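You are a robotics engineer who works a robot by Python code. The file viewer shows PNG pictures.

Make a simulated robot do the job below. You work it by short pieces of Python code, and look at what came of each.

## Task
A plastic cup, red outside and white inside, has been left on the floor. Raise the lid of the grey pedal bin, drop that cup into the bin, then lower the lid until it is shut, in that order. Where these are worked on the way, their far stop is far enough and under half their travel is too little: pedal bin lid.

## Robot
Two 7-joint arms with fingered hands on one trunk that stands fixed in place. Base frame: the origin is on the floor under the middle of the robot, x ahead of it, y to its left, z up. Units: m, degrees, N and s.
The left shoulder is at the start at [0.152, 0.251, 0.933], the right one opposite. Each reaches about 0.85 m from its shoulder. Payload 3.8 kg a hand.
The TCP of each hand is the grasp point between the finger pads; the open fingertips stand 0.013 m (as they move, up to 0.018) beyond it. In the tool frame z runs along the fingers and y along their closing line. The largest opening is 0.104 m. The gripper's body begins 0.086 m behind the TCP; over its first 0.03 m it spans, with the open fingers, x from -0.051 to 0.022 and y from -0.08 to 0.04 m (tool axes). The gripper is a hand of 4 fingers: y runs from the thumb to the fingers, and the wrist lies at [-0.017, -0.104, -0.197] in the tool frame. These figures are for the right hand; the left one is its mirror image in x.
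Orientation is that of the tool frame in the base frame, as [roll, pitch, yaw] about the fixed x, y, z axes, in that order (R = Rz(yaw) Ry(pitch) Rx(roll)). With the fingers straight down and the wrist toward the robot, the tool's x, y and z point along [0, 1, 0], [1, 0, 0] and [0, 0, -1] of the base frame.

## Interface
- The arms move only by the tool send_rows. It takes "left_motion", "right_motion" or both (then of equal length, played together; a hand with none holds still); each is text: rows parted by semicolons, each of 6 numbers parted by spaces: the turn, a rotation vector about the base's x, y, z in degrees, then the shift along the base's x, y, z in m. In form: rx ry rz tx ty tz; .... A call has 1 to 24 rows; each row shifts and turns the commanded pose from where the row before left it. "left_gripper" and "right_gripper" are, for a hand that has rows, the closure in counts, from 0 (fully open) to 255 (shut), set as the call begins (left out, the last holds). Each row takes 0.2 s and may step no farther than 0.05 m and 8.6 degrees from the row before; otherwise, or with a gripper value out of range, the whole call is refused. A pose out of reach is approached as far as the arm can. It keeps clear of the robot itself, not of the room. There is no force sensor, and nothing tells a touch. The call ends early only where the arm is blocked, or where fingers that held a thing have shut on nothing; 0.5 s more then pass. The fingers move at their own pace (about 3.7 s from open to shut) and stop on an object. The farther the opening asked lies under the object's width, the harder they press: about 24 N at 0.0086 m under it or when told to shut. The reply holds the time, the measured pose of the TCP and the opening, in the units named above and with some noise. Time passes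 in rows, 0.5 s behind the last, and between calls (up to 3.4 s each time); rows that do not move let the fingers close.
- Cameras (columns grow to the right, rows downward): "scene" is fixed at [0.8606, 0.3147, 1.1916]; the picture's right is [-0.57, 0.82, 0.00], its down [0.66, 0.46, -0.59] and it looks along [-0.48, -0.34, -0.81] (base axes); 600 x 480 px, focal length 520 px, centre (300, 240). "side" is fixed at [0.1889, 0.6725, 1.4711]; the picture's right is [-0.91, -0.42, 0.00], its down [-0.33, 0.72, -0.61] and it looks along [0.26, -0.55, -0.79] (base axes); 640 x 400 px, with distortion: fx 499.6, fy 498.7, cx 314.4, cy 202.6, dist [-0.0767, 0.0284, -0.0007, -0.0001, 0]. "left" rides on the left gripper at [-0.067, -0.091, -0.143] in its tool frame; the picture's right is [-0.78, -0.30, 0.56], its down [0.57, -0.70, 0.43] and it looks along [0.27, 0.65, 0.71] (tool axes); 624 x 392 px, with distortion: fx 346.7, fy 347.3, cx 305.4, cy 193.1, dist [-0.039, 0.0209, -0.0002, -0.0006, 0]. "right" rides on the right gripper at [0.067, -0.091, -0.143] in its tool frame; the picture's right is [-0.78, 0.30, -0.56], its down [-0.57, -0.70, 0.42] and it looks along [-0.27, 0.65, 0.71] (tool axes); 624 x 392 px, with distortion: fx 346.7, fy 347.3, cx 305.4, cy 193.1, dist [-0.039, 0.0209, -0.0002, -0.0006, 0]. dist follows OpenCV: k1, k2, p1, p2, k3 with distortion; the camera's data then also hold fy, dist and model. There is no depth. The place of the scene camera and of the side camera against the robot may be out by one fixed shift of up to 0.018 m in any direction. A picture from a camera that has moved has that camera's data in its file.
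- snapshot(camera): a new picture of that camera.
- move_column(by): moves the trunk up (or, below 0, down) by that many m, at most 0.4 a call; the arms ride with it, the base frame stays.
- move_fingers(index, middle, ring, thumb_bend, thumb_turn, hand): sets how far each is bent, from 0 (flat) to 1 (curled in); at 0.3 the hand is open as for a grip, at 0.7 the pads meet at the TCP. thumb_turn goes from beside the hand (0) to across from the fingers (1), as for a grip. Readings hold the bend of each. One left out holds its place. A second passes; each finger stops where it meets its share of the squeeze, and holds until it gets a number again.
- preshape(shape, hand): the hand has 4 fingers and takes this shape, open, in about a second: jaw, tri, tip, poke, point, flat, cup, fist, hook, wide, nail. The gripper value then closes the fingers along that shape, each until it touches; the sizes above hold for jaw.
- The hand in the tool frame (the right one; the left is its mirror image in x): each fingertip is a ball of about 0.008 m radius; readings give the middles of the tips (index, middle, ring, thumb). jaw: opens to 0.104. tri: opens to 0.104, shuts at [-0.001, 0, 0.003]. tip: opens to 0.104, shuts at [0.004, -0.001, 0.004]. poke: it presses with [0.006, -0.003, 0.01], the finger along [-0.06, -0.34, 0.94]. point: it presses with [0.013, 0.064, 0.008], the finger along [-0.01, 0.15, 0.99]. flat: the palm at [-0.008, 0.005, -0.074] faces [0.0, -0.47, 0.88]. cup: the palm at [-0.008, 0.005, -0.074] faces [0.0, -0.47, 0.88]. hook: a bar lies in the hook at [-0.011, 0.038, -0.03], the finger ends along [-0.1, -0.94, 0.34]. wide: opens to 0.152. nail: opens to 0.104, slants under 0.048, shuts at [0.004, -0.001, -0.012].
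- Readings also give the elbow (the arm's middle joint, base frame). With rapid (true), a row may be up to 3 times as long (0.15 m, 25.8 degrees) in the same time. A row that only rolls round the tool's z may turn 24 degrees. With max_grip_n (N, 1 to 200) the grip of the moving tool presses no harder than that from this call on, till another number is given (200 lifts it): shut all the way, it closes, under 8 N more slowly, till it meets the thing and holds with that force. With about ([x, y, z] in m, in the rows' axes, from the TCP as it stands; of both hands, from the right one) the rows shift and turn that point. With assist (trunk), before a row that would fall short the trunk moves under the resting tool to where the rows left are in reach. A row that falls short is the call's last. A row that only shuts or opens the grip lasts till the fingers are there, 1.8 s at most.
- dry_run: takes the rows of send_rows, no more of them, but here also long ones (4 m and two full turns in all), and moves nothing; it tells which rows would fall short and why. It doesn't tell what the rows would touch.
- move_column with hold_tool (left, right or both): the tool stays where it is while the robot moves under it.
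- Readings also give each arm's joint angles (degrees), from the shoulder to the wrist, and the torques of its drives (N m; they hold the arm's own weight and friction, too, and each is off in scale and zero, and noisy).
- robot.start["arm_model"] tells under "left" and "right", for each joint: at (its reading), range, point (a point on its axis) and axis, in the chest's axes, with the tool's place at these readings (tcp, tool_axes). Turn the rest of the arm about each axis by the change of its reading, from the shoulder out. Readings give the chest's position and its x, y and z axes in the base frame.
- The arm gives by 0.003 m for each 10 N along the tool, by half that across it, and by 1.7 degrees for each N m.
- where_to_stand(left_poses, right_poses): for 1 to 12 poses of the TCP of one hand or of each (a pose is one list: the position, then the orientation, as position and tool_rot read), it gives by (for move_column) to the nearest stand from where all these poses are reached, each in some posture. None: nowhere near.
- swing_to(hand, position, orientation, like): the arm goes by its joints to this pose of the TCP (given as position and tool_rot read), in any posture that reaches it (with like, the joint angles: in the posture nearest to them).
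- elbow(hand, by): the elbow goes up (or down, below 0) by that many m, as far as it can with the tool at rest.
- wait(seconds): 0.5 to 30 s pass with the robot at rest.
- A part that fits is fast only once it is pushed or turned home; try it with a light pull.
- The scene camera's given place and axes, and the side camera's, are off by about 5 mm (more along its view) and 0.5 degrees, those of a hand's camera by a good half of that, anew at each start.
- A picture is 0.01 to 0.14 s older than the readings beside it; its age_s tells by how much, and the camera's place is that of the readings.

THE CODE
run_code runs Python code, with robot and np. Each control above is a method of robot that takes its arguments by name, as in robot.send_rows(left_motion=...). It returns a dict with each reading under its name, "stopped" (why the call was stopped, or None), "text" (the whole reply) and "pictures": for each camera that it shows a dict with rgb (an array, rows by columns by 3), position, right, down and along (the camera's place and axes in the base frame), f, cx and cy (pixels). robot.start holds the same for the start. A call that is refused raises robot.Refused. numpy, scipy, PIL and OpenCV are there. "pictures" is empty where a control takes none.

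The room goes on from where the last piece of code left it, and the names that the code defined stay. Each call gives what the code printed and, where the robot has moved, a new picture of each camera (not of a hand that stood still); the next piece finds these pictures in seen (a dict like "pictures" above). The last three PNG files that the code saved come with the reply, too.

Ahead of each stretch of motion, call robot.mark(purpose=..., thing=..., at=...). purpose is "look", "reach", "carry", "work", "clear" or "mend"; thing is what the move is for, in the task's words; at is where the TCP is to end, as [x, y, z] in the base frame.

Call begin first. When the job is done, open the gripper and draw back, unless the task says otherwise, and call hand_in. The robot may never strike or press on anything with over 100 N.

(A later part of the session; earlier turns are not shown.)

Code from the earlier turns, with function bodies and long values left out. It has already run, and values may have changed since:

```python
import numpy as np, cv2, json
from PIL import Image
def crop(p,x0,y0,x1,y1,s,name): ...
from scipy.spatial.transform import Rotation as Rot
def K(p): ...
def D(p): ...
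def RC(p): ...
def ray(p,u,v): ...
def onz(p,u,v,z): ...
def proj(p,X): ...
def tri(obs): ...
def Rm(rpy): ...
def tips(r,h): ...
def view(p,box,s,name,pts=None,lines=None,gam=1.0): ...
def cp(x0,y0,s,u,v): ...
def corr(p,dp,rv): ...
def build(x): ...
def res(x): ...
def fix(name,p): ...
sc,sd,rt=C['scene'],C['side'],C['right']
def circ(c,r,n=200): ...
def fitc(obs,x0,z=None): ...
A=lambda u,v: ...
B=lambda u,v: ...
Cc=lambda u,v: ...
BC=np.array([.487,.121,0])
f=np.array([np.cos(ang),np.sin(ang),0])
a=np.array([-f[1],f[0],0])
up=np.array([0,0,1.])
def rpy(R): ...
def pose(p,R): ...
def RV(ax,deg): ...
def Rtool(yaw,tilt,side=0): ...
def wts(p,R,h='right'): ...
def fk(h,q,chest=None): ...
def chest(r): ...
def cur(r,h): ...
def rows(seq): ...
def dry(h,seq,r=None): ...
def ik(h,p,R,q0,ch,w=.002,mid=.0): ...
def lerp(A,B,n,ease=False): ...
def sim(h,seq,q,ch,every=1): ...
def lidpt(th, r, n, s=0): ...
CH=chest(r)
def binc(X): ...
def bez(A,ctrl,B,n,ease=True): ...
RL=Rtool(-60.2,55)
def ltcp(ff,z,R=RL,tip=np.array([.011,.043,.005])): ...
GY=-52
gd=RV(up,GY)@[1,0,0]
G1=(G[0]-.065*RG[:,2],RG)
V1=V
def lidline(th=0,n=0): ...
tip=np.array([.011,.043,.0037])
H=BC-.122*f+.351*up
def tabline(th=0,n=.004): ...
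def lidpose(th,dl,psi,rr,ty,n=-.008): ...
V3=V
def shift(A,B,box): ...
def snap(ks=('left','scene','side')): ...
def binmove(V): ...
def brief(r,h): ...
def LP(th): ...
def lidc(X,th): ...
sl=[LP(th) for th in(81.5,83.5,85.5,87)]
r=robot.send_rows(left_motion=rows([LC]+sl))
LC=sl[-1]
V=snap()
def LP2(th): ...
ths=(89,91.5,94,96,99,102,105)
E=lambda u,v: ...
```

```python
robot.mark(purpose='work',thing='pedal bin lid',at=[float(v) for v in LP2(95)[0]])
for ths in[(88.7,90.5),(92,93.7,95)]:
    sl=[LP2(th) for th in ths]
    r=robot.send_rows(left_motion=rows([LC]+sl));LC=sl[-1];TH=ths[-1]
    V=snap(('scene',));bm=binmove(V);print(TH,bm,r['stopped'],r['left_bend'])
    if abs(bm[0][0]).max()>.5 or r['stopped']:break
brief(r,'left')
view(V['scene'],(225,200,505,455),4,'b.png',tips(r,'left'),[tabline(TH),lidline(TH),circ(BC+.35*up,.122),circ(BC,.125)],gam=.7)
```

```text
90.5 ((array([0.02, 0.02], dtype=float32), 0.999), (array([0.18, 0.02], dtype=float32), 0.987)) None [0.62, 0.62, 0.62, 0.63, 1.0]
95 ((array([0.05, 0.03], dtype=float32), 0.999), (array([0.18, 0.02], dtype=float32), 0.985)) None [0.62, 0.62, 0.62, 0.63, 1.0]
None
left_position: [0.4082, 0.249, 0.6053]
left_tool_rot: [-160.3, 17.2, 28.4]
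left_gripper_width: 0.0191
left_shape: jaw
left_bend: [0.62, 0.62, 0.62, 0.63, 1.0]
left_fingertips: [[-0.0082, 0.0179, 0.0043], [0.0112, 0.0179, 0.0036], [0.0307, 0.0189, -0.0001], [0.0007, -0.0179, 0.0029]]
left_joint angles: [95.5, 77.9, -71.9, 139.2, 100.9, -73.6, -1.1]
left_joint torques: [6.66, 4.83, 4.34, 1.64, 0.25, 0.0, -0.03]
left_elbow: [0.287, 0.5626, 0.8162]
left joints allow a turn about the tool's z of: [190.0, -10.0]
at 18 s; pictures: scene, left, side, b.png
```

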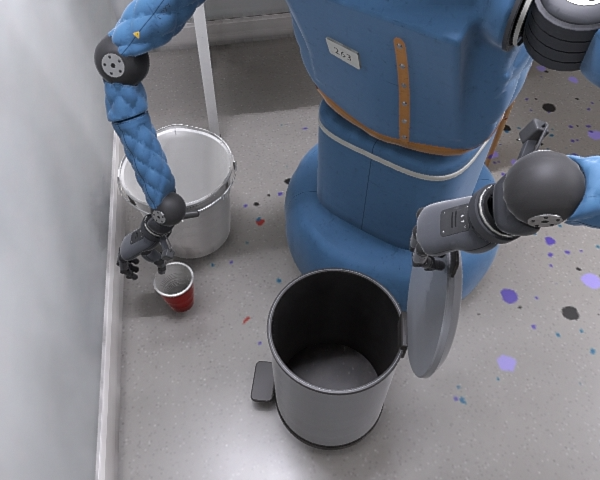

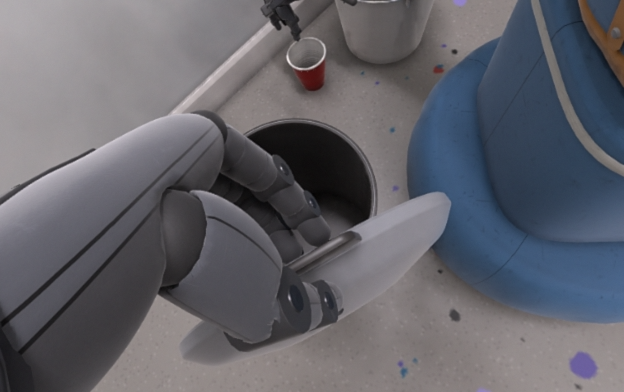

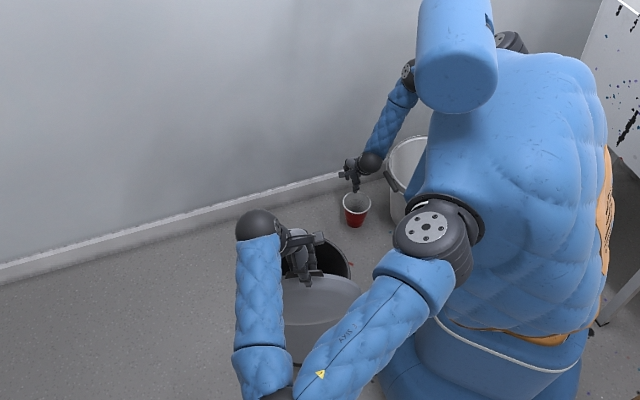

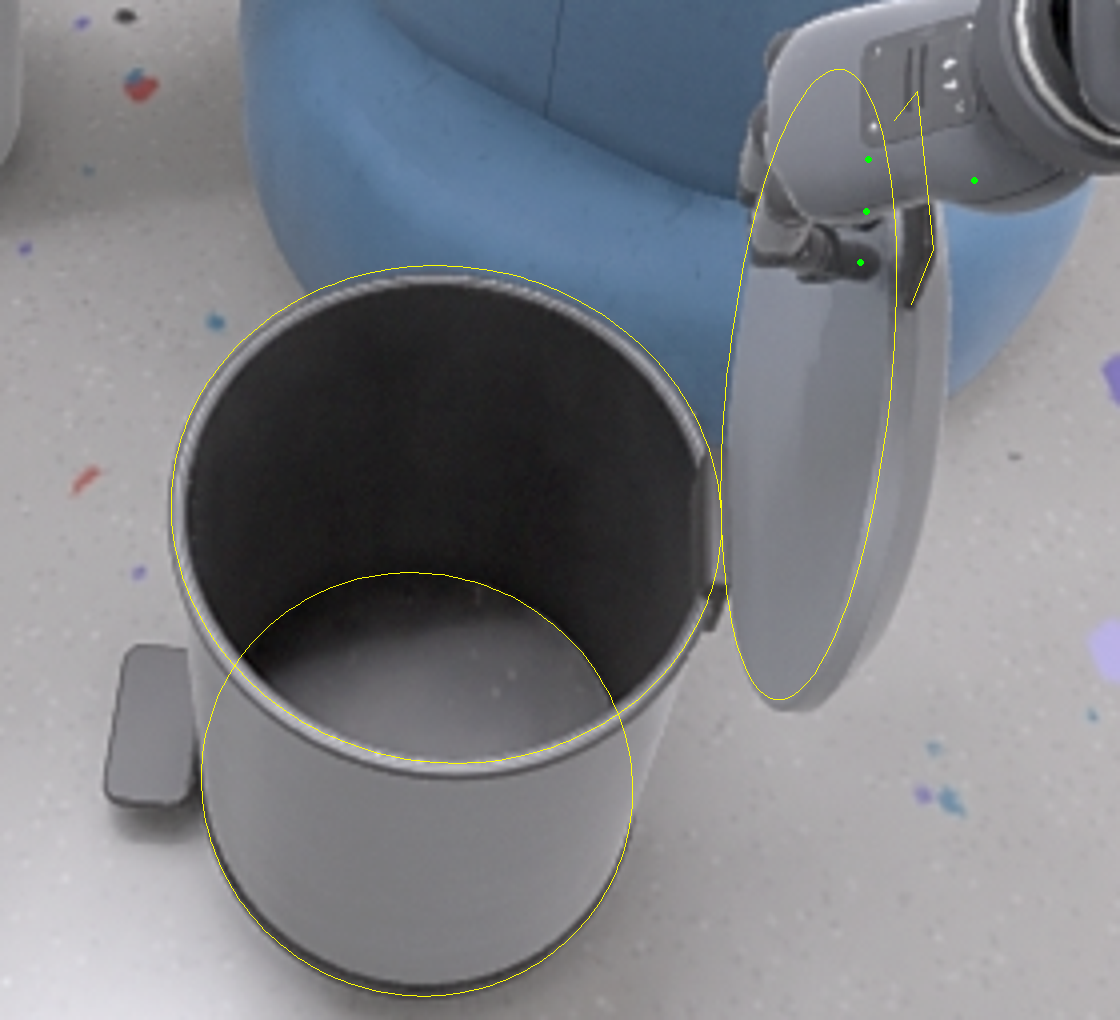

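```python
CUP=np.array([.501,-.3262,0])
RG2=Rtool(GY,6)
G=(CUP+.0425*gd+.091*up+.002*RG2[:,0],RG2)
sr=lerp(G1,G,6,ease=True)
# plan of the carry, tested together with the grasp
def cuppose(c,z,yaw,tilt=6,side=0):
    R=Rtool(yaw,tilt,side);return np.array([c[0],c[1],z])+.0425*RV(up,yaw)@[1,0,0],R
t=robot.dry_run(right_motion=rows([G1]+sr))['text'];print(t)
if 'fall short' not in t:
    robot.mark(purpose='reach',thing='plastic cup',at=[float(v) for v in G[0]])
    r=robot.send_rows(right_motion=rows([G1]+sr),right_gripper=178)
    print(r['stopped'],r['right_position'],r['right_gripper_width'])
    if not r['stopped']:
        r=robot.send_rows(right_motion='0 0 0 0 0 0',right_gripper=255,max_grip_n=8)
    brief(r,'right')
```

```text
every row is in reach
right fingertips at the last pose, as now bent (base frame): [[0.556, -0.377, 0.083], [0.54, -0.39, 0.083], [0.524, -0.404, 0.086], [0.51, -0.334, 0.091]]
None [0.53, -0.3592, 0.0909] 0.032
None
right_position: [0.5303, -0.3595, 0.0911]
right_tool_rot: [-174.1, 0.2, 37.9]
right_gripper_width: 0.0
right_shape: jaw
right_bend: [0.7, 0.71, 0.72, 0.69, 1.0]
right_fingertips: [[0.0071, 0.0077, 0.0036], [-0.0107, 0.0056, 0.0041], [-0.0279, 0.0016, 0.0], [0.0001, -0.0092, 0.0024]]
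right_joint angles: [64.2, 20.3, -122.4, 37.3, -155.3, 36.1, -35.7]
right_joint torques: [6.92, 2.03, 2.11, -0.44, -0.35, 0.91, 0.02]
right_elbow: [0.3659, -0.3407, 0.5801]
right joints allow a turn about the tool's z of: [20.0, -10.0]
at 22 s; pictures: scene, right, side
```

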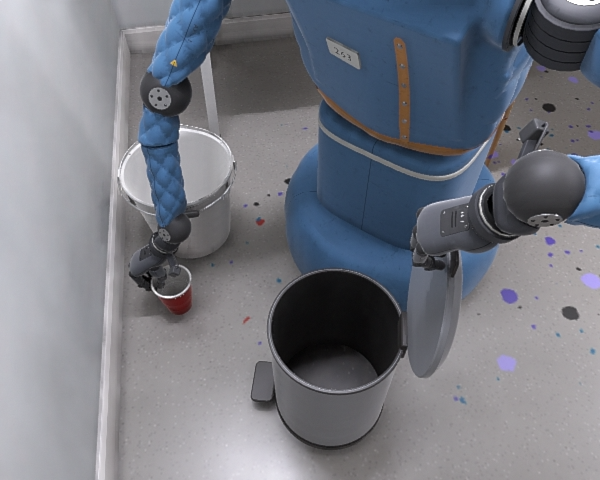

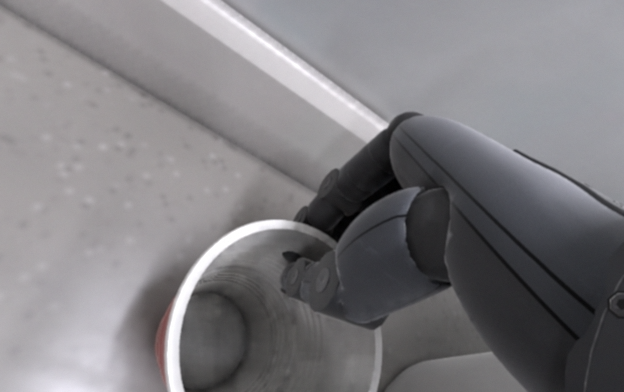

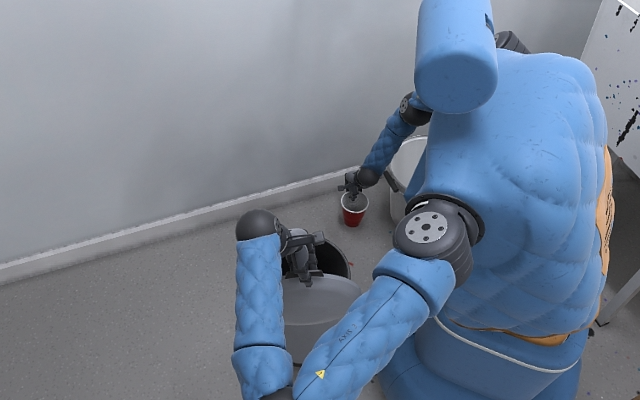

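```python
from scipy.interpolate import PchipInterpolator as PI
def spheres(p,R,h):
    m=np.array([-1,1,1]) if h=='left' else np.ones(3)
    L=[([-.017,-.104,-.197],.048),([-.017,-.07,-.15],.042),([-.015,-.03,-.11],.04),([-.013,.0,-.085],.035),([.01,.025,-.06],.015),([-.035,.025,-.06],.015),([.01,.035,-.03],.014),([-.035,.04,-.03],.014),([0,0,0],.025),([0,-.035,-.05],.022),([.067,-.091,-.143],.03),([.03,-.09,-.15],.02)]
    return [(p+R@(m*c),s) for c,s in L]
LS=spheres(*cur(r,'left'),'left')
lidpts=np.array([lidpt(95,.122+q*np.cos(t),0,q*np.sin(t)) for q in np.linspace(0,.123,8) for t in np.linspace(0,6.28,40)])
binpts=np.vstack([circ(BC+z*up,q,60) for z in np.linspace(0,.35,15) for q in(.113,.123)])
bucket=np.vstack([circ([.306,-.461,.256],.14,60),circ([.306,-.461,.235],.158,60),circ([.306,-.461,.12],.125,60)])
cuprel=(np.vstack([circ(CUP+.112*up,.049,24),circ(CUP,.03,24)])-G[0])@G[1]
def clear(p,R,cup=True):
    RS=spheres(p,R,'right');cp_=cuprel@R.T+p
    if cup:RS=RS+[(c,0) for c in cp_]
    dd=lambda Q:min(np.linalg.norm(Q-c,axis=1).min()-s for c,s in RS)
    return np.round([min(np.linalg.norm(c-d)-s-t for c,s in RS for d,t in LS),dd(lidpts),dd(binpts),dd(bucket)],3)
DC=BC+.022*f
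END=cuppose(DC,.35,35)
n=24
tt=np.linspace(0,1,400)
def bz(pts,t):
    pts=[np.array(p,float) for p in pts]
    while len(pts)>1: pts=[p+(q-p)*t for p,q in zip(pts[:-1],pts[1:])]
    return pts[0]
cv=np.array([bz([G[0],G[0]+[0,0,.25],[.55,-.27,.60],END[0]+[0,.0,.29],END[0]],t) for t in tt])
s=np.r_[0,np.cumsum(np.linalg.norm(np.diff(cv,axis=0),axis=1))];print(s[-1])
w=np.ones(n);w[:3]=[.3,.6,.85];w[-3:]=[.85,.6,.3];u=np.cumsum(w)/w.sum()
carry=[(np.array([np.interp(x*s[-1],s,cv[:,k]) for k in range(3)]),Rtool(float(PI([0,.2,.4,.85,1],[GY,GY,-36,32,35])(x)),6)) for x in u]
for p,R in carry: print(p,round(rpy(R)[2]-90),clear(p,R))
print(robot.dry_run(right_motion=rows([G]+carry))['text'])
sim('right',carry,r['right_joint angles'],CH,3)
```

```text
0.8868752285179973
[ 0.5288 -0.3584  0.1034] -52 [0.54  0.461 0.229 0.026]
[ 0.5289 -0.3577  0.1281] -52 [0.527 0.457 0.228 0.03 ]
[ 0.5293 -0.3554  0.1631] -52 [0.509 0.451 0.226 0.042]
[ 0.5301 -0.3505  0.204 ] -52 [0.487 0.445 0.221 0.037]
[ 0.531  -0.3428  0.2446] -52 [0.466 0.438 0.218 0.051]
[ 0.5321 -0.3322  0.2844] -52 [0.444 0.43  0.219 0.079]
[ 0.5332 -0.3183  0.3232] -49 [0.421 0.419 0.222 0.076]
[ 0.5343 -0.3009  0.3605] -45 [0.392 0.404 0.224 0.092]
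[ 0.5354 -0.2798  0.396 ] -40 [0.364 0.386 0.214 0.12 ]
[ 0.5364 -0.2549  0.4288] -35 [0.335 0.365 0.201 0.153]
[ 0.5372 -0.2264  0.4586] -29 [0.305 0.342 0.177 0.186]
[ 0.5377 -0.1944  0.4845] -22 [0.276 0.317 0.155 0.219]
[ 0.5381 -0.1591  0.5059] -13 [0.248 0.293 0.136 0.251]
[ 0.5381 -0.1212  0.5219] -4 [0.219 0.268 0.12  0.281]
[ 0.5379 -0.0812  0.5318] 5 [0.191 0.243 0.106 0.31 ]
[ 0.5373 -0.0401  0.5345] 13 [0.163 0.217 0.096 0.336]
[0.5366 0.0007 0.5289] 21 [0.133 0.189 0.088 0.359]
[0.5356 0.0392 0.5143] 27 [0.103 0.157 0.073 0.379]
[0.5347 0.0726 0.4904] 31 [0.075 0.124 0.05  0.394]
[0.5338 0.0986 0.4585] 33 [0.052 0.095 0.039 0.404]
[0.5332 0.1158 0.4211] 34 [0.051 0.077 0.05  0.408]
[0.5329 0.1237 0.387 ] 35 [0.069 0.068 0.05  0.408]
[0.5328 0.126  0.3624] 35 [0.087 0.064 0.026 0.407]
[0.5327 0.1263 0.35  ] 35 [0.098 0.064 0.014 0.407]
every row is in reach
right fingertips at the last pose, as now bent (base frame): [[0.535, 0.135, 0.344], [0.544, 0.119, 0.345], [0.551, 0.102, 0.349], [0.526, 0.12, 0.348]]
2 [ 0.529 -0.355  0.163] [  80.   31. -134.   69. -156.   49.  -26.] err 0.000 0.0 elb [ 0.41 -0.4   0.65] wr [ 0.46 -0.3   0.37]
5 [ 0.532 -0.332  0.284] [  97.   43. -133.  100. -153.   65.  -31.] err 0.000 0.0 elb [ 0.42 -0.45  0.73] wr [ 0.47 -0.28  0.49]
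8 [ 0.535 -0.28   0.396] [ 111.   47. -132.  121. -149.   76.  -41.] err 0.000 0.0 elb [ 0.43 -0.47  0.79] wr [ 0.46 -0.24  0.6 ]
11 [ 0.538 -0.194  0.485] [ 122.   40. -127.  132. -141.   80.  -52.] err 0.000 0.0 elb [ 0.46 -0.44  0.84] wr [ 0.45 -0.18  0.69]
14 [ 0.538 -0.081  0.532] [ 127.   26. -121.  130. -134.   73.  -68.] err 0.000 0.0 elb [ 0.5  -0.37  0.87] wr [ 0.46 -0.1   0.74]
17 [0.536 0.039 0.514] [ 124.    9. -118.  116. -132.   62.  -83.] err 0.000 0.0 elb [ 0.52 -0.27  0.86] wr [ 0.47 -0.01  0.72]
20 [0.533 0.116 0.421] [ 111.   -5. -123.   95. -138.   54.  -88.] err 0.000 0.0 elb [ 0.51 -0.2   0.79] wr [0.47 0.06 0.63]
23 [0.533 0.126 0.35 ] [ 101.   -9. -126.   82. -144.   49.  -90.] err 0.000 0.0 elb [ 0.49 -0.18  0.73] wr [0.47 0.06 0.56]
at 22 s; pictures: scene, side
```

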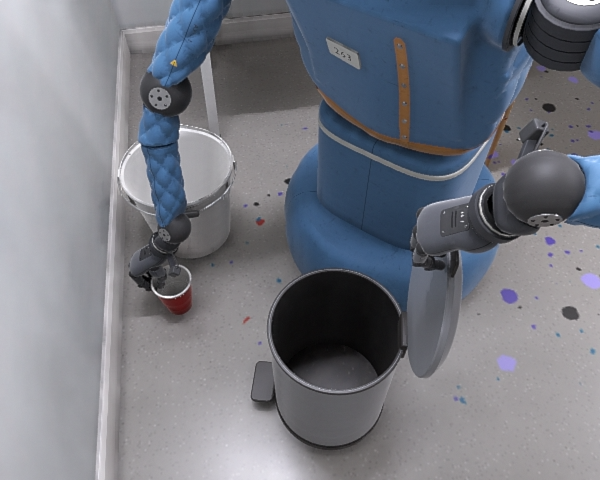

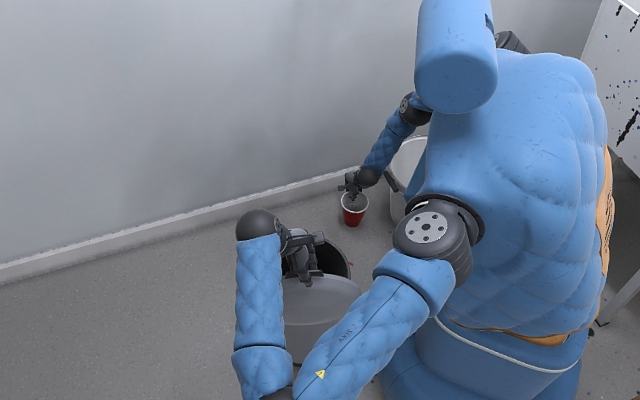

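```python
DC=BC+.022*f-.018*a
END=cuppose(DC,.355,35)
cv=np.array([bz([G[0],G[0]+[0,0,.25],[.55,-.27,.60],END[0]+[0.01,.0,.285],END[0]],t) for t in tt])
s=np.r_[0,np.cumsum(np.linalg.norm(np.diff(cv,axis=0),axis=1))]
carry=[(np.array([np.interp(x*s[-1],s,cv[:,k]) for k in range(3)]),Rtool(float(PI([0,.2,.4,.85,1],[GY,GY,-34,31,35])(x)),6)) for x in u]
print(np.min([clear(p,R) for p,R in carry],axis=0),max(np.degrees(Rot.from_matrix(B_[1]@A_[1].T).magnitude()) for A_,B_ in zip(carry[:-1],carry[1:])))
t=robot.dry_run(right_motion=rows([G]+carry))['text'];print(t)
if 'fall short' not in t:
    robot.mark(purpose='carry',thing='plastic cup',at=[float(v) for v in END[0]])
    r=robot.send_rows(right_motion=rows([G]+carry));brief(r,'right');print(r['left_position'])
```

```text
[0.056 0.064 0.027 0.026] 8.426387931933492
every row is in reach
right fingertips at the last pose, as now bent (base frame): [[0.519, 0.126, 0.349], [0.528, 0.11, 0.349], [0.535, 0.093, 0.354], [0.51, 0.111, 0.353]]
None
right_position: [0.5188, 0.1173, 0.3539]
right_tool_rot: [-174.1, -0.2, 125.0]
right_gripper_width: 0.0
right_shape: jaw
right_bend: [0.7, 0.71, 0.72, 0.69, 1.0]
right_fingertips: [[0.0066, 0.0064, 0.0033], [-0.0107, 0.0056, 0.0041], [-0.0279, 0.0016, 0.0], [-0.0003, -0.0083, 0.0034]]
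right_joint angles: [92.1, -1.3, -114.2, 87.9, -151.1, 58.5, -99.1]
right_joint torques: [9.17, -3.16, 7.92, 3.06, -0.77, -0.02, 0.09]
right_elbow: [0.4779, -0.2195, 0.6876]
right joints allow a turn about the tool's z of: [70.0, -40.0]
[0.4081, 0.2492, 0.6053]
at 28 s; pictures: scene, right, side
```

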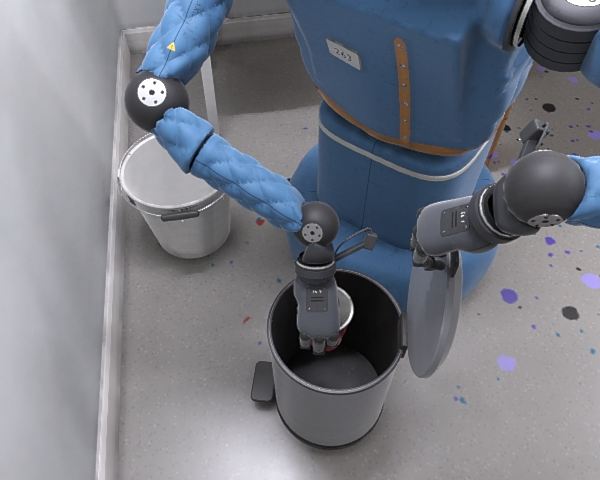

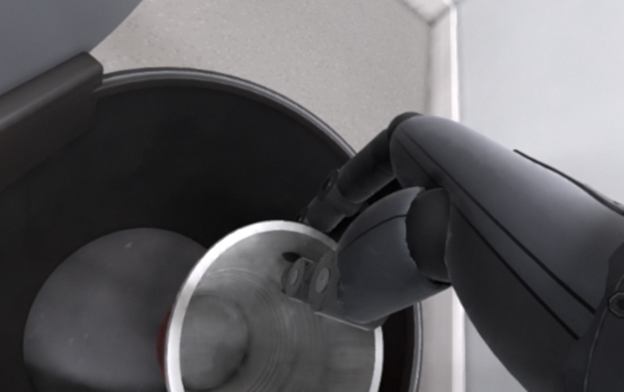

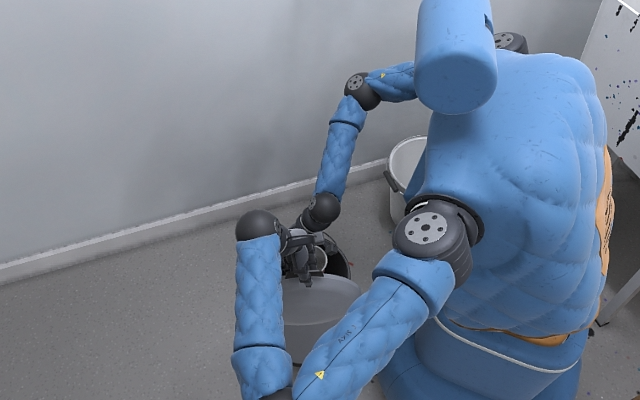

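```python
PARK=(np.array([.50,-.29,.46]),Rtool(-10,6))
robot.mark(purpose='clear',thing='plastic cup',at=[float(v) for v in PARK[0]])
r=robot.send_rows(right_motion='0 0 0 0 0 0',right_gripper=180);brief(r,'right')
back=bez(END,[END[0]+[0,0,.11],[.52,-.05,.47]],PARK,14)
print(np.min([clear(p,R,False) for p,R in back],axis=0),max(np.linalg.norm(B_[0]-A_[0]) for A_,B_ in zip(back[:-1],back[1:])))
print(robot.dry_run(right_motion=rows([END]+back))['text'])
```

```text
None
right_position: [0.5186, 0.1172, 0.3534]
right_tool_rot: [-174.1, -0.2, 125.0]
right_gripper_width: 0.0288
right_shape: jaw
right_bend: [0.58, 0.58, 0.58, 0.59, 1.0]
right_fingertips: [[0.0086, 0.0231, 0.0039], [-0.0115, 0.0231, 0.0042], [-0.0311, 0.0225, 0.0012], [-0.0001, -0.0246, 0.0025]]
right_joint angles: [92.0, -1.3, -114.3, 87.8, -151.2, 58.5, -99.0]
right_joint torques: [8.98, -3.94, 8.06, 2.92, -0.76, -0.12, 0.09]
right_elbow: [0.4779, -0.2195, 0.6876]
right joints allow a turn about the tool's z of: [70.0, -40.0]
[0.06  0.063 0.036 0.211] 0.04895744664606923
every row is in reach
right fingertips at the last pose, as now bent (base frame): [[0.524, -0.286, 0.453], [0.521, -0.306, 0.452], [0.518, -0.325, 0.455], [0.477, -0.287, 0.458]]
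at 30 s; pictures: scene, right, side
```

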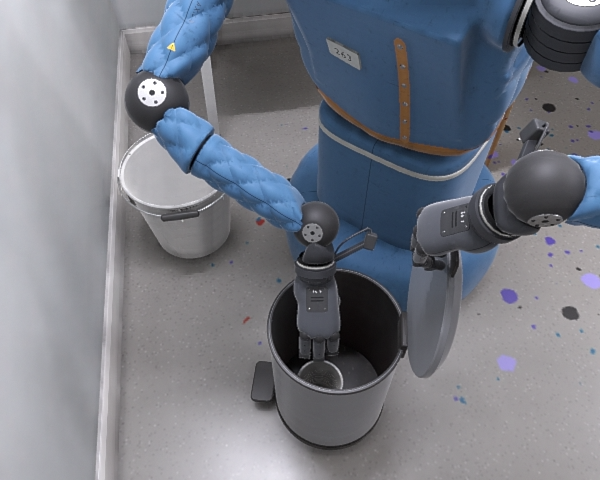

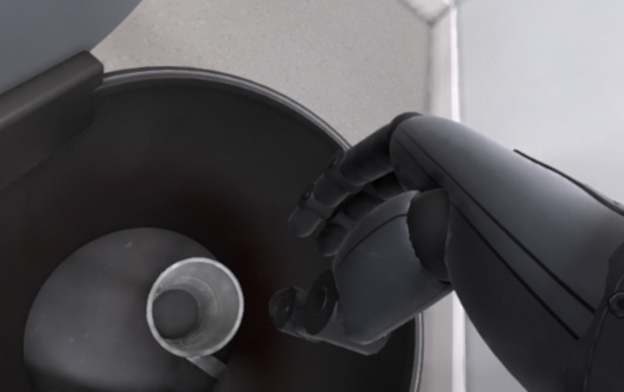

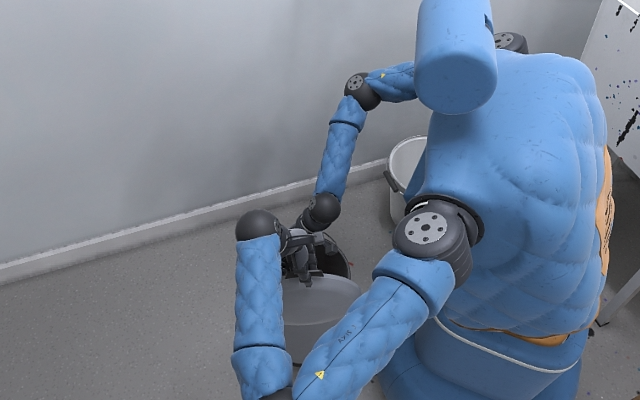

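```python
r=robot.send_rows(right_motion=rows([END]+back),right_gripper=0);print(r['stopped'],r['right_position'],r['right_elbow'])
def LD(th):
    dl=float(np.interp(th,[35,55,72,87,95],[0,-9,-15,-19.95,-24.75]));psi=float(np.interp(th,[35,72,95],[0,9,17.2]))
    rr=float(np.interp(th,[35,55,72,87,95],[.2575,.2525,.2485,.245,.2424]))
    return lidpose(th,dl,psi,rr,.018)
N=16;ths=[95-60*(.4*t+.6*t*t*(3-2*t)) for t in np.arange(1,N+1)/N]
sl=[LD(th) for th in ths]
for th,(p,R) in list(zip(ths,sl))[::3]: print(round(th),lidc(p+R@r['left_fingertips'][3],th),lidc(p+R@r['left_fingertips'][1],th))
t=robot.dry_run(left_motion=rows([LC]+sl))['text'];print(t)
if 'fall short' not in t and not r['stopped']:
    robot.mark(purpose='work',thing='pedal bin lid',at=[float(v) for v in sl[-1][0]])
    r=robot.send_rows(left_motion=rows([LC]+sl));LC=sl[-1];brief(r,'left')
    V=snap();print(shift(V3['scene'],V['scene'],(275,410,385,455)))
    view(V['left'],(220,130,420,340),5,'a.png',tips(r,'left'),[tabline(35)],gam=.6)
    view(V['scene'],(225,230,425,455),5,'b.png',tips(r,'left'),[tabline(35),lidline(35),circ(BC+.35*up,.122),circ(BC,.125)],gam=.7)
```

```text
None [0.4995, -0.2899, 0.4588] [0.3169, -0.5482, 0.7929]
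93 [ 0.2607  0.0245 -0.0025] [ 0.2434 -0.007   0.0032]
83 [ 0.2604  0.0256 -0.0042] [ 0.2462 -0.007   0.0032]
70 [ 0.2603  0.0265 -0.0057] [ 0.2493 -0.0069  0.0031]
55 [ 0.2601  0.0273 -0.0067] [ 0.2526 -0.0069  0.0031]
43 [ 0.2592  0.0278 -0.0072] [ 0.2556 -0.0069  0.0031]
35 [ 0.2586  0.0279 -0.0073] [ 0.2575 -0.0069  0.0031]
every row is in reach
left fingertips at the last pose, as now bent (base frame): [[0.518, 0.032, 0.492], [0.534, 0.042, 0.493], [0.554, 0.048, 0.495], [0.515, 0.053, 0.522]]
None
left_position: [0.5207, 0.0427, 0.5084]
left_tool_rot: [-125.0, 0.1, 29.8]
left_gripper_width: 0.0211
left_shape: jaw
left_bend: [0.63, 0.62, 0.62, 0.63, 1.0]
left_fingertips: [[-0.0068, 0.0176, 0.0037], [0.0108, 0.0183, 0.0034], [0.0307, 0.0189, -0.0001], [0.0, -0.0194, 0.0033]]
left_joint angles: [103.2, 5.0, -94.5, 84.5, 81.6, -99.7, 20.8]
left_joint torques: [14.45, 0.16, 5.52, 2.3, -0.01, -0.52, -0.09]
left_elbow: [0.5096, 0.25, 0.7552]
left joints allow a turn about the tool's z of: [70.0, -90.0]
(array([-2.56,  0.6 ], dtype=float32), 0.834)
at 38 s; pictures: scene, right, left, side, a.png, b.png
```

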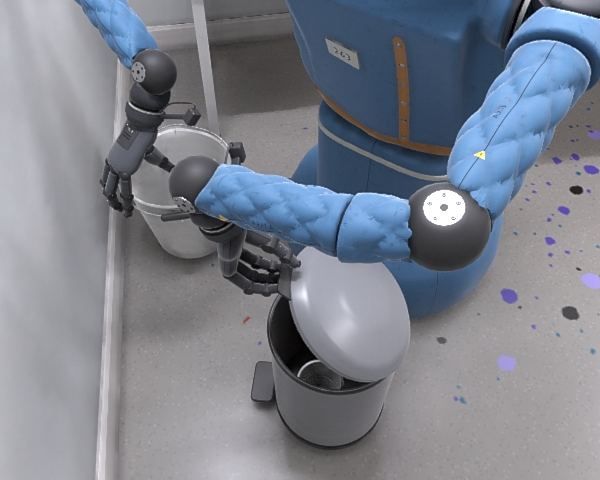

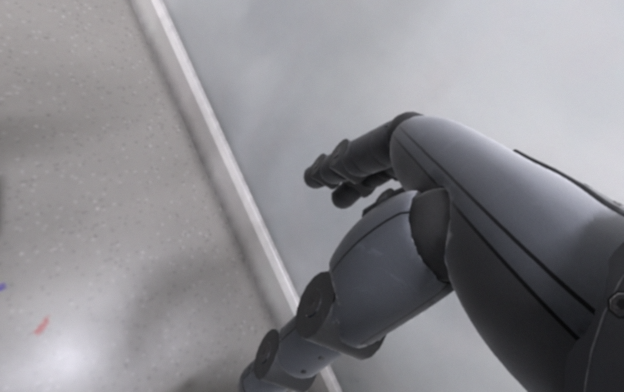

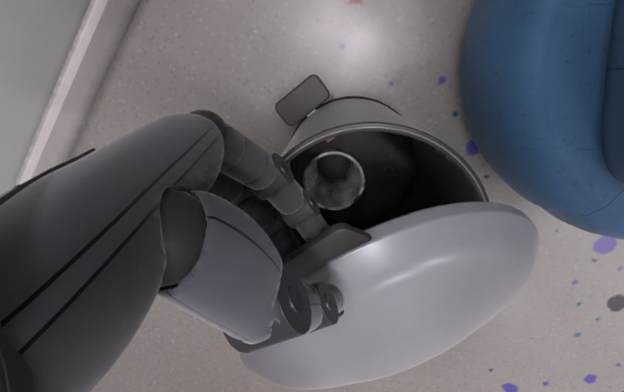

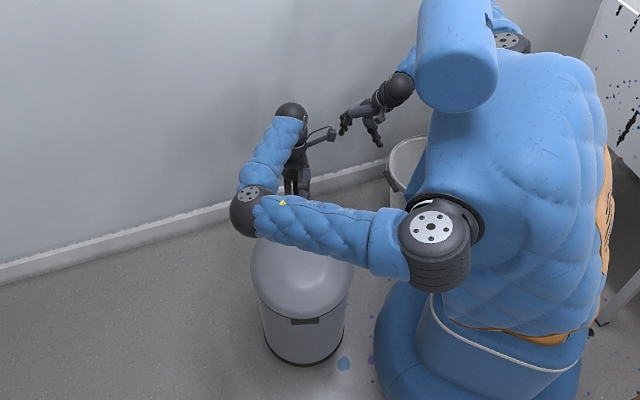

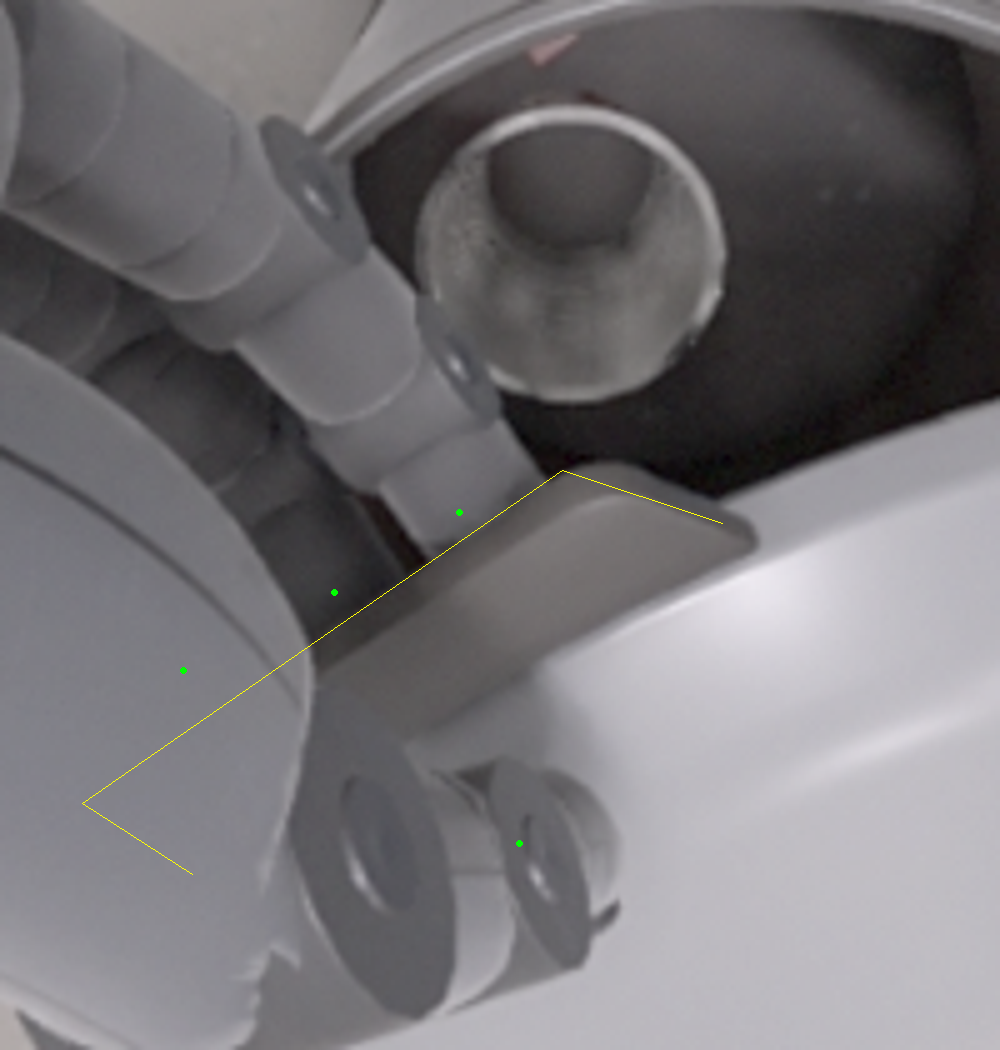

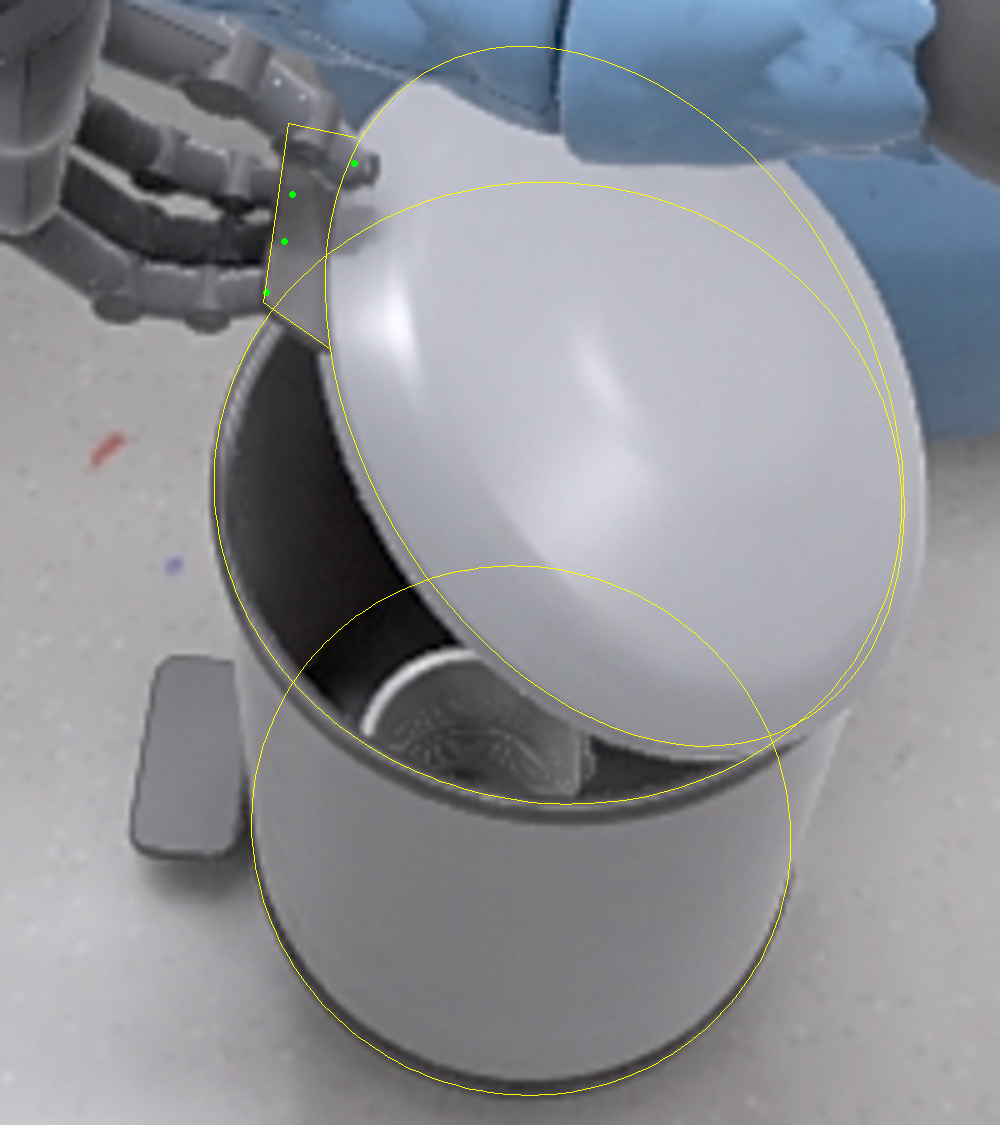

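```python
N=14;sl=[]
for i in range(1,N+1):
    t=i/N;e=.25*t+.75*t*t*(3-2*t);th=35-37.3*e
    ty=.018+.025*min(1,i/9)
    sl.append((lidpt(th,.2578,-.008,.003)-RL@np.array([.011,ty,.004]),RL))
print(binc(sl[-1][0]+RL@tip))
t=robot.dry_run(left_motion=rows([LC]+sl))['text'];print(t)
if 'fall short' not in t:
    robot.mark(purpose='work',thing='pedal bin lid',at=[float(v) for v in sl[-1][0]])
    r=robot.send_rows(left_motion=rows([LC]+sl),left_gripper=83);LC=sl[-1];brief(r,'left')
    V=snap();print([binc(t) for t in tips(r,'left')])
    view(V['left'],(220,80,500,320),4,'a.png',tips(r,'left'),[tabline(0)],gam=.6)
    ia=view(V['scene'],(235,250,420,455),4,None,None,[tabline(0)],gam=.7);ib=view(sc,(235,250,420,455),4,None,None,[tabline(0)],gam=.7)
    Image.fromarray(np.hstack([np.array(ib),np.array(ia)])).save('b.png')
```

```text
[0.1355 0.003  0.3328]
every row is in reach
left fingertips at the last pose, as now bent (base frame): [[0.532, 0.007, 0.354], [0.548, 0.017, 0.353], [0.567, 0.024, 0.356], [0.529, 0.03, 0.384]]
None
left_position: [0.5339, 0.0195, 0.3705]
left_tool_rot: [-124.9, 0.1, 29.7]
left_gripper_width: 0.0719
left_shape: jaw
left_bend: [0.44, 0.43, 0.43, 0.42, 0.99]
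left_fingertips: [[-0.0109, 0.0421, 0.0038], [0.0107, 0.0436, 0.0039], [0.0335, 0.0425, -0.0003], [0.0006, -0.0443, 0.0025]]
left_joint angles: [87.3, -5.6, -95.4, 56.8, 66.5, -89.9, 7.4]
left_joint torques: [13.95, -2.67, 3.51, 3.17, -0.15, -0.32, -0.06]
left_elbow: [0.4677, 0.1921, 0.6738]
left joints allow a turn about the tool's z of: [30.0, -70.0]
[array([ 0.1323, -0.0207,  0.3338]), array([0.1332, 0.0009, 0.3325]), array([0.136 , 0.0237, 0.3358]), array([ 0.084 , -0.009 ,  0.4054])]
at 41 s; pictures: scene, left, side, a.png, b.png
```

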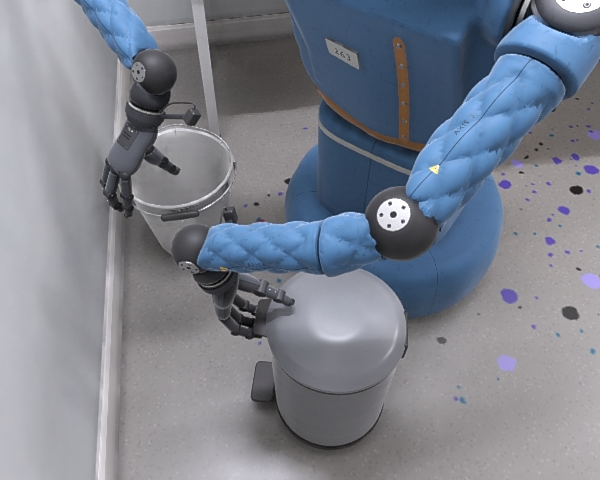

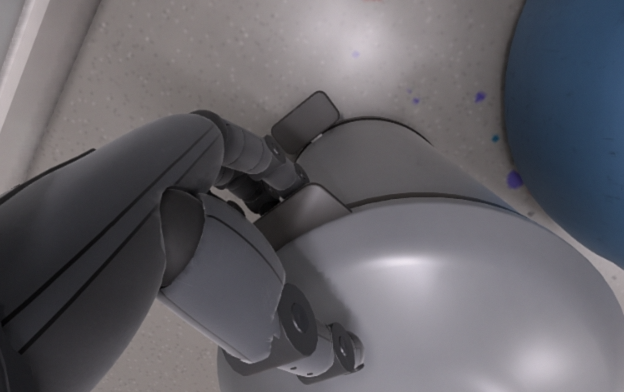

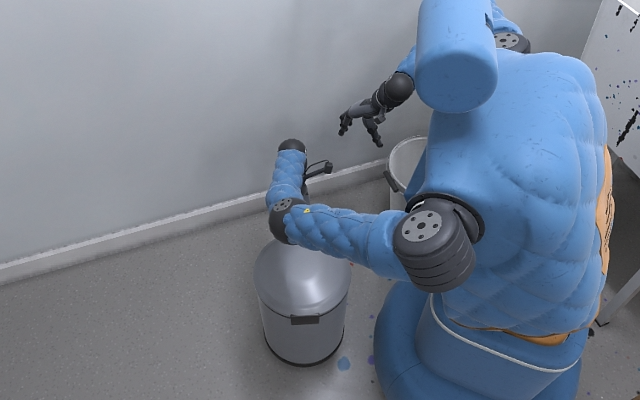

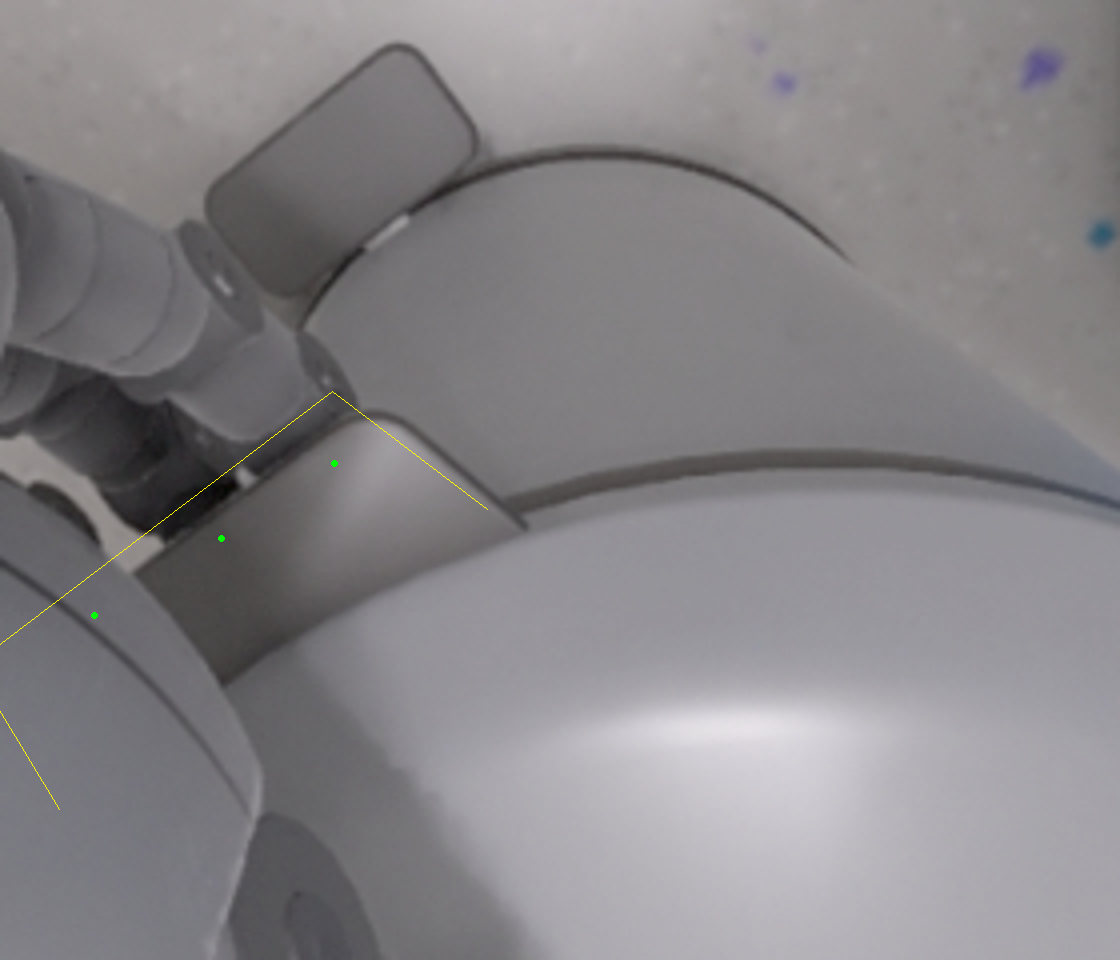

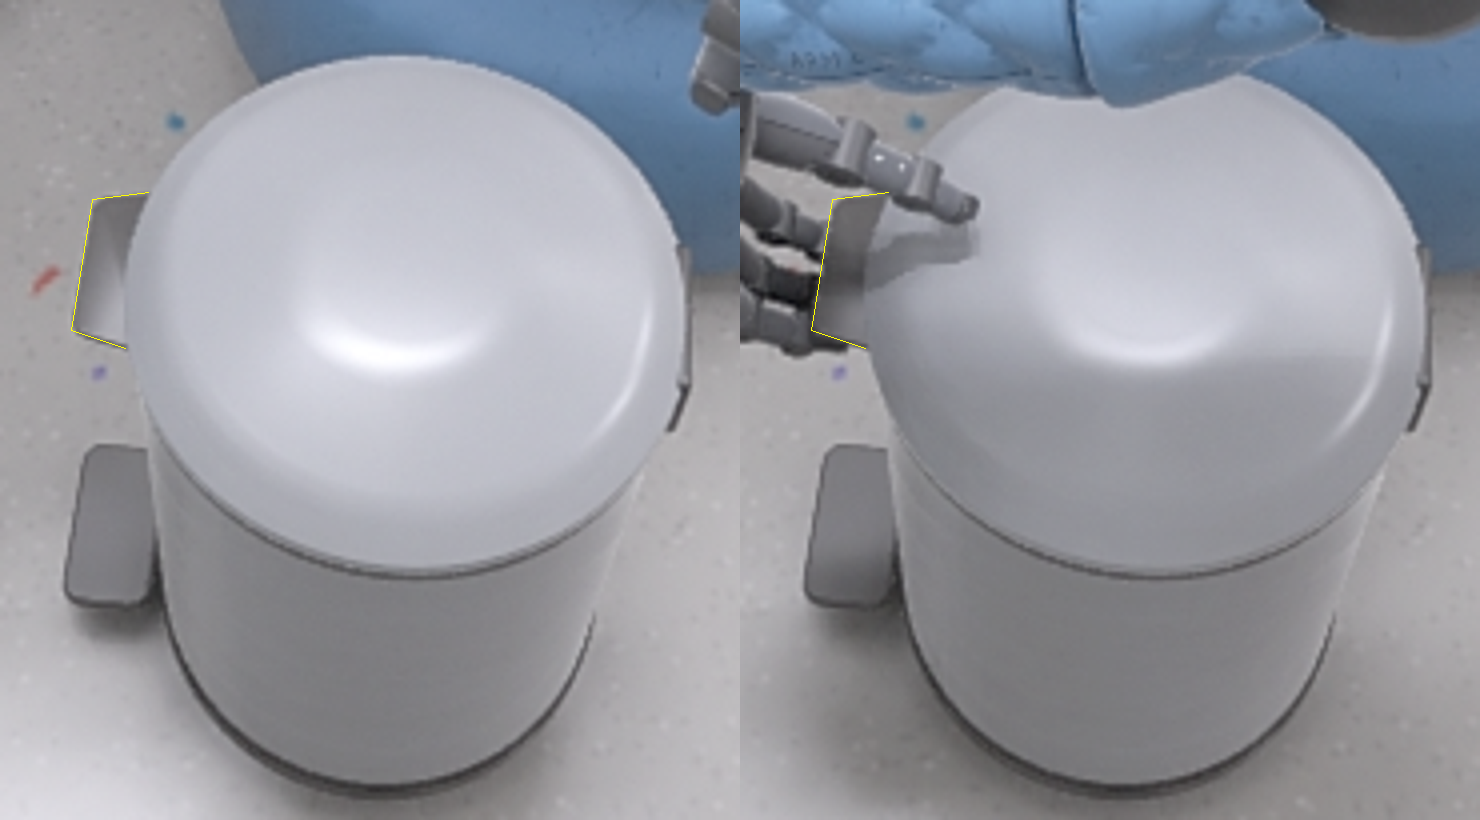

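```python
FIN=(BC+.125*f+.54*up,Rtool(-55,40))
sl=[(LC[0]+d*f+z*up,RL) for d,z in[(.005,0),(.014,.002),(.025,.009),(.033,.023)]]
sl+=bez(sl[-1],[sl[-1][0]+.008*f+.05*up,FIN[0]-.012*up],FIN,7,ease=False)
for p,R in sl: print(binc(p+R@tip))
t=robot.dry_run(left_motion=rows([LC]+sl))['text'];print(t)
if 'fall short' not in t:
    robot.mark(purpose='clear',thing='pedal bin lid',at=[float(v) for v in FIN[0]])
    r=robot.send_rows(left_motion=rows([LC]+sl),left_gripper=0);LC=sl[-1];print(r['stopped'],r['left_position'],r['left_gripper_width'],r['right_gripper_width'])
    V=snap()
    L=[tabline(0),circ([.306,-.461,.256],.14),circ(BC,.125)]
    ia=view(V['scene'],(105,110,425,455),3,None,None,L,gam=.7);ib=view(sc,(105,110,425,455),3,None,None,L,gam=.7)
    Image.fromarray(np.hstack([np.array(ib),np.array(ia)])).save('b.png')
```

```text
[0.1405 0.003  0.3328]
[0.1495 0.003  0.3348]
[0.1605 0.003  0.3418]
[0.1685 0.003  0.3558]
[0.1711 0.0038 0.3799]
[0.1701 0.0053 0.4065]
[0.1669 0.0072 0.4335]
[0.1625 0.0093 0.4592]
[0.1582 0.0113 0.4817]
[0.1551 0.0129 0.4991]
[0.1544 0.0137 0.5095]
every row is in reach
left fingertips at the last pose, as now bent (base frame): [[0.556, -0.018, 0.51], [0.574, -0.006, 0.509], [0.594, 0.004, 0.512], [0.528, 0.042, 0.566]]
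None [0.5474, 0.0131, 0.5399] 0.0952 0.101
at 45 s; pictures: scene, left, side, b.png
```

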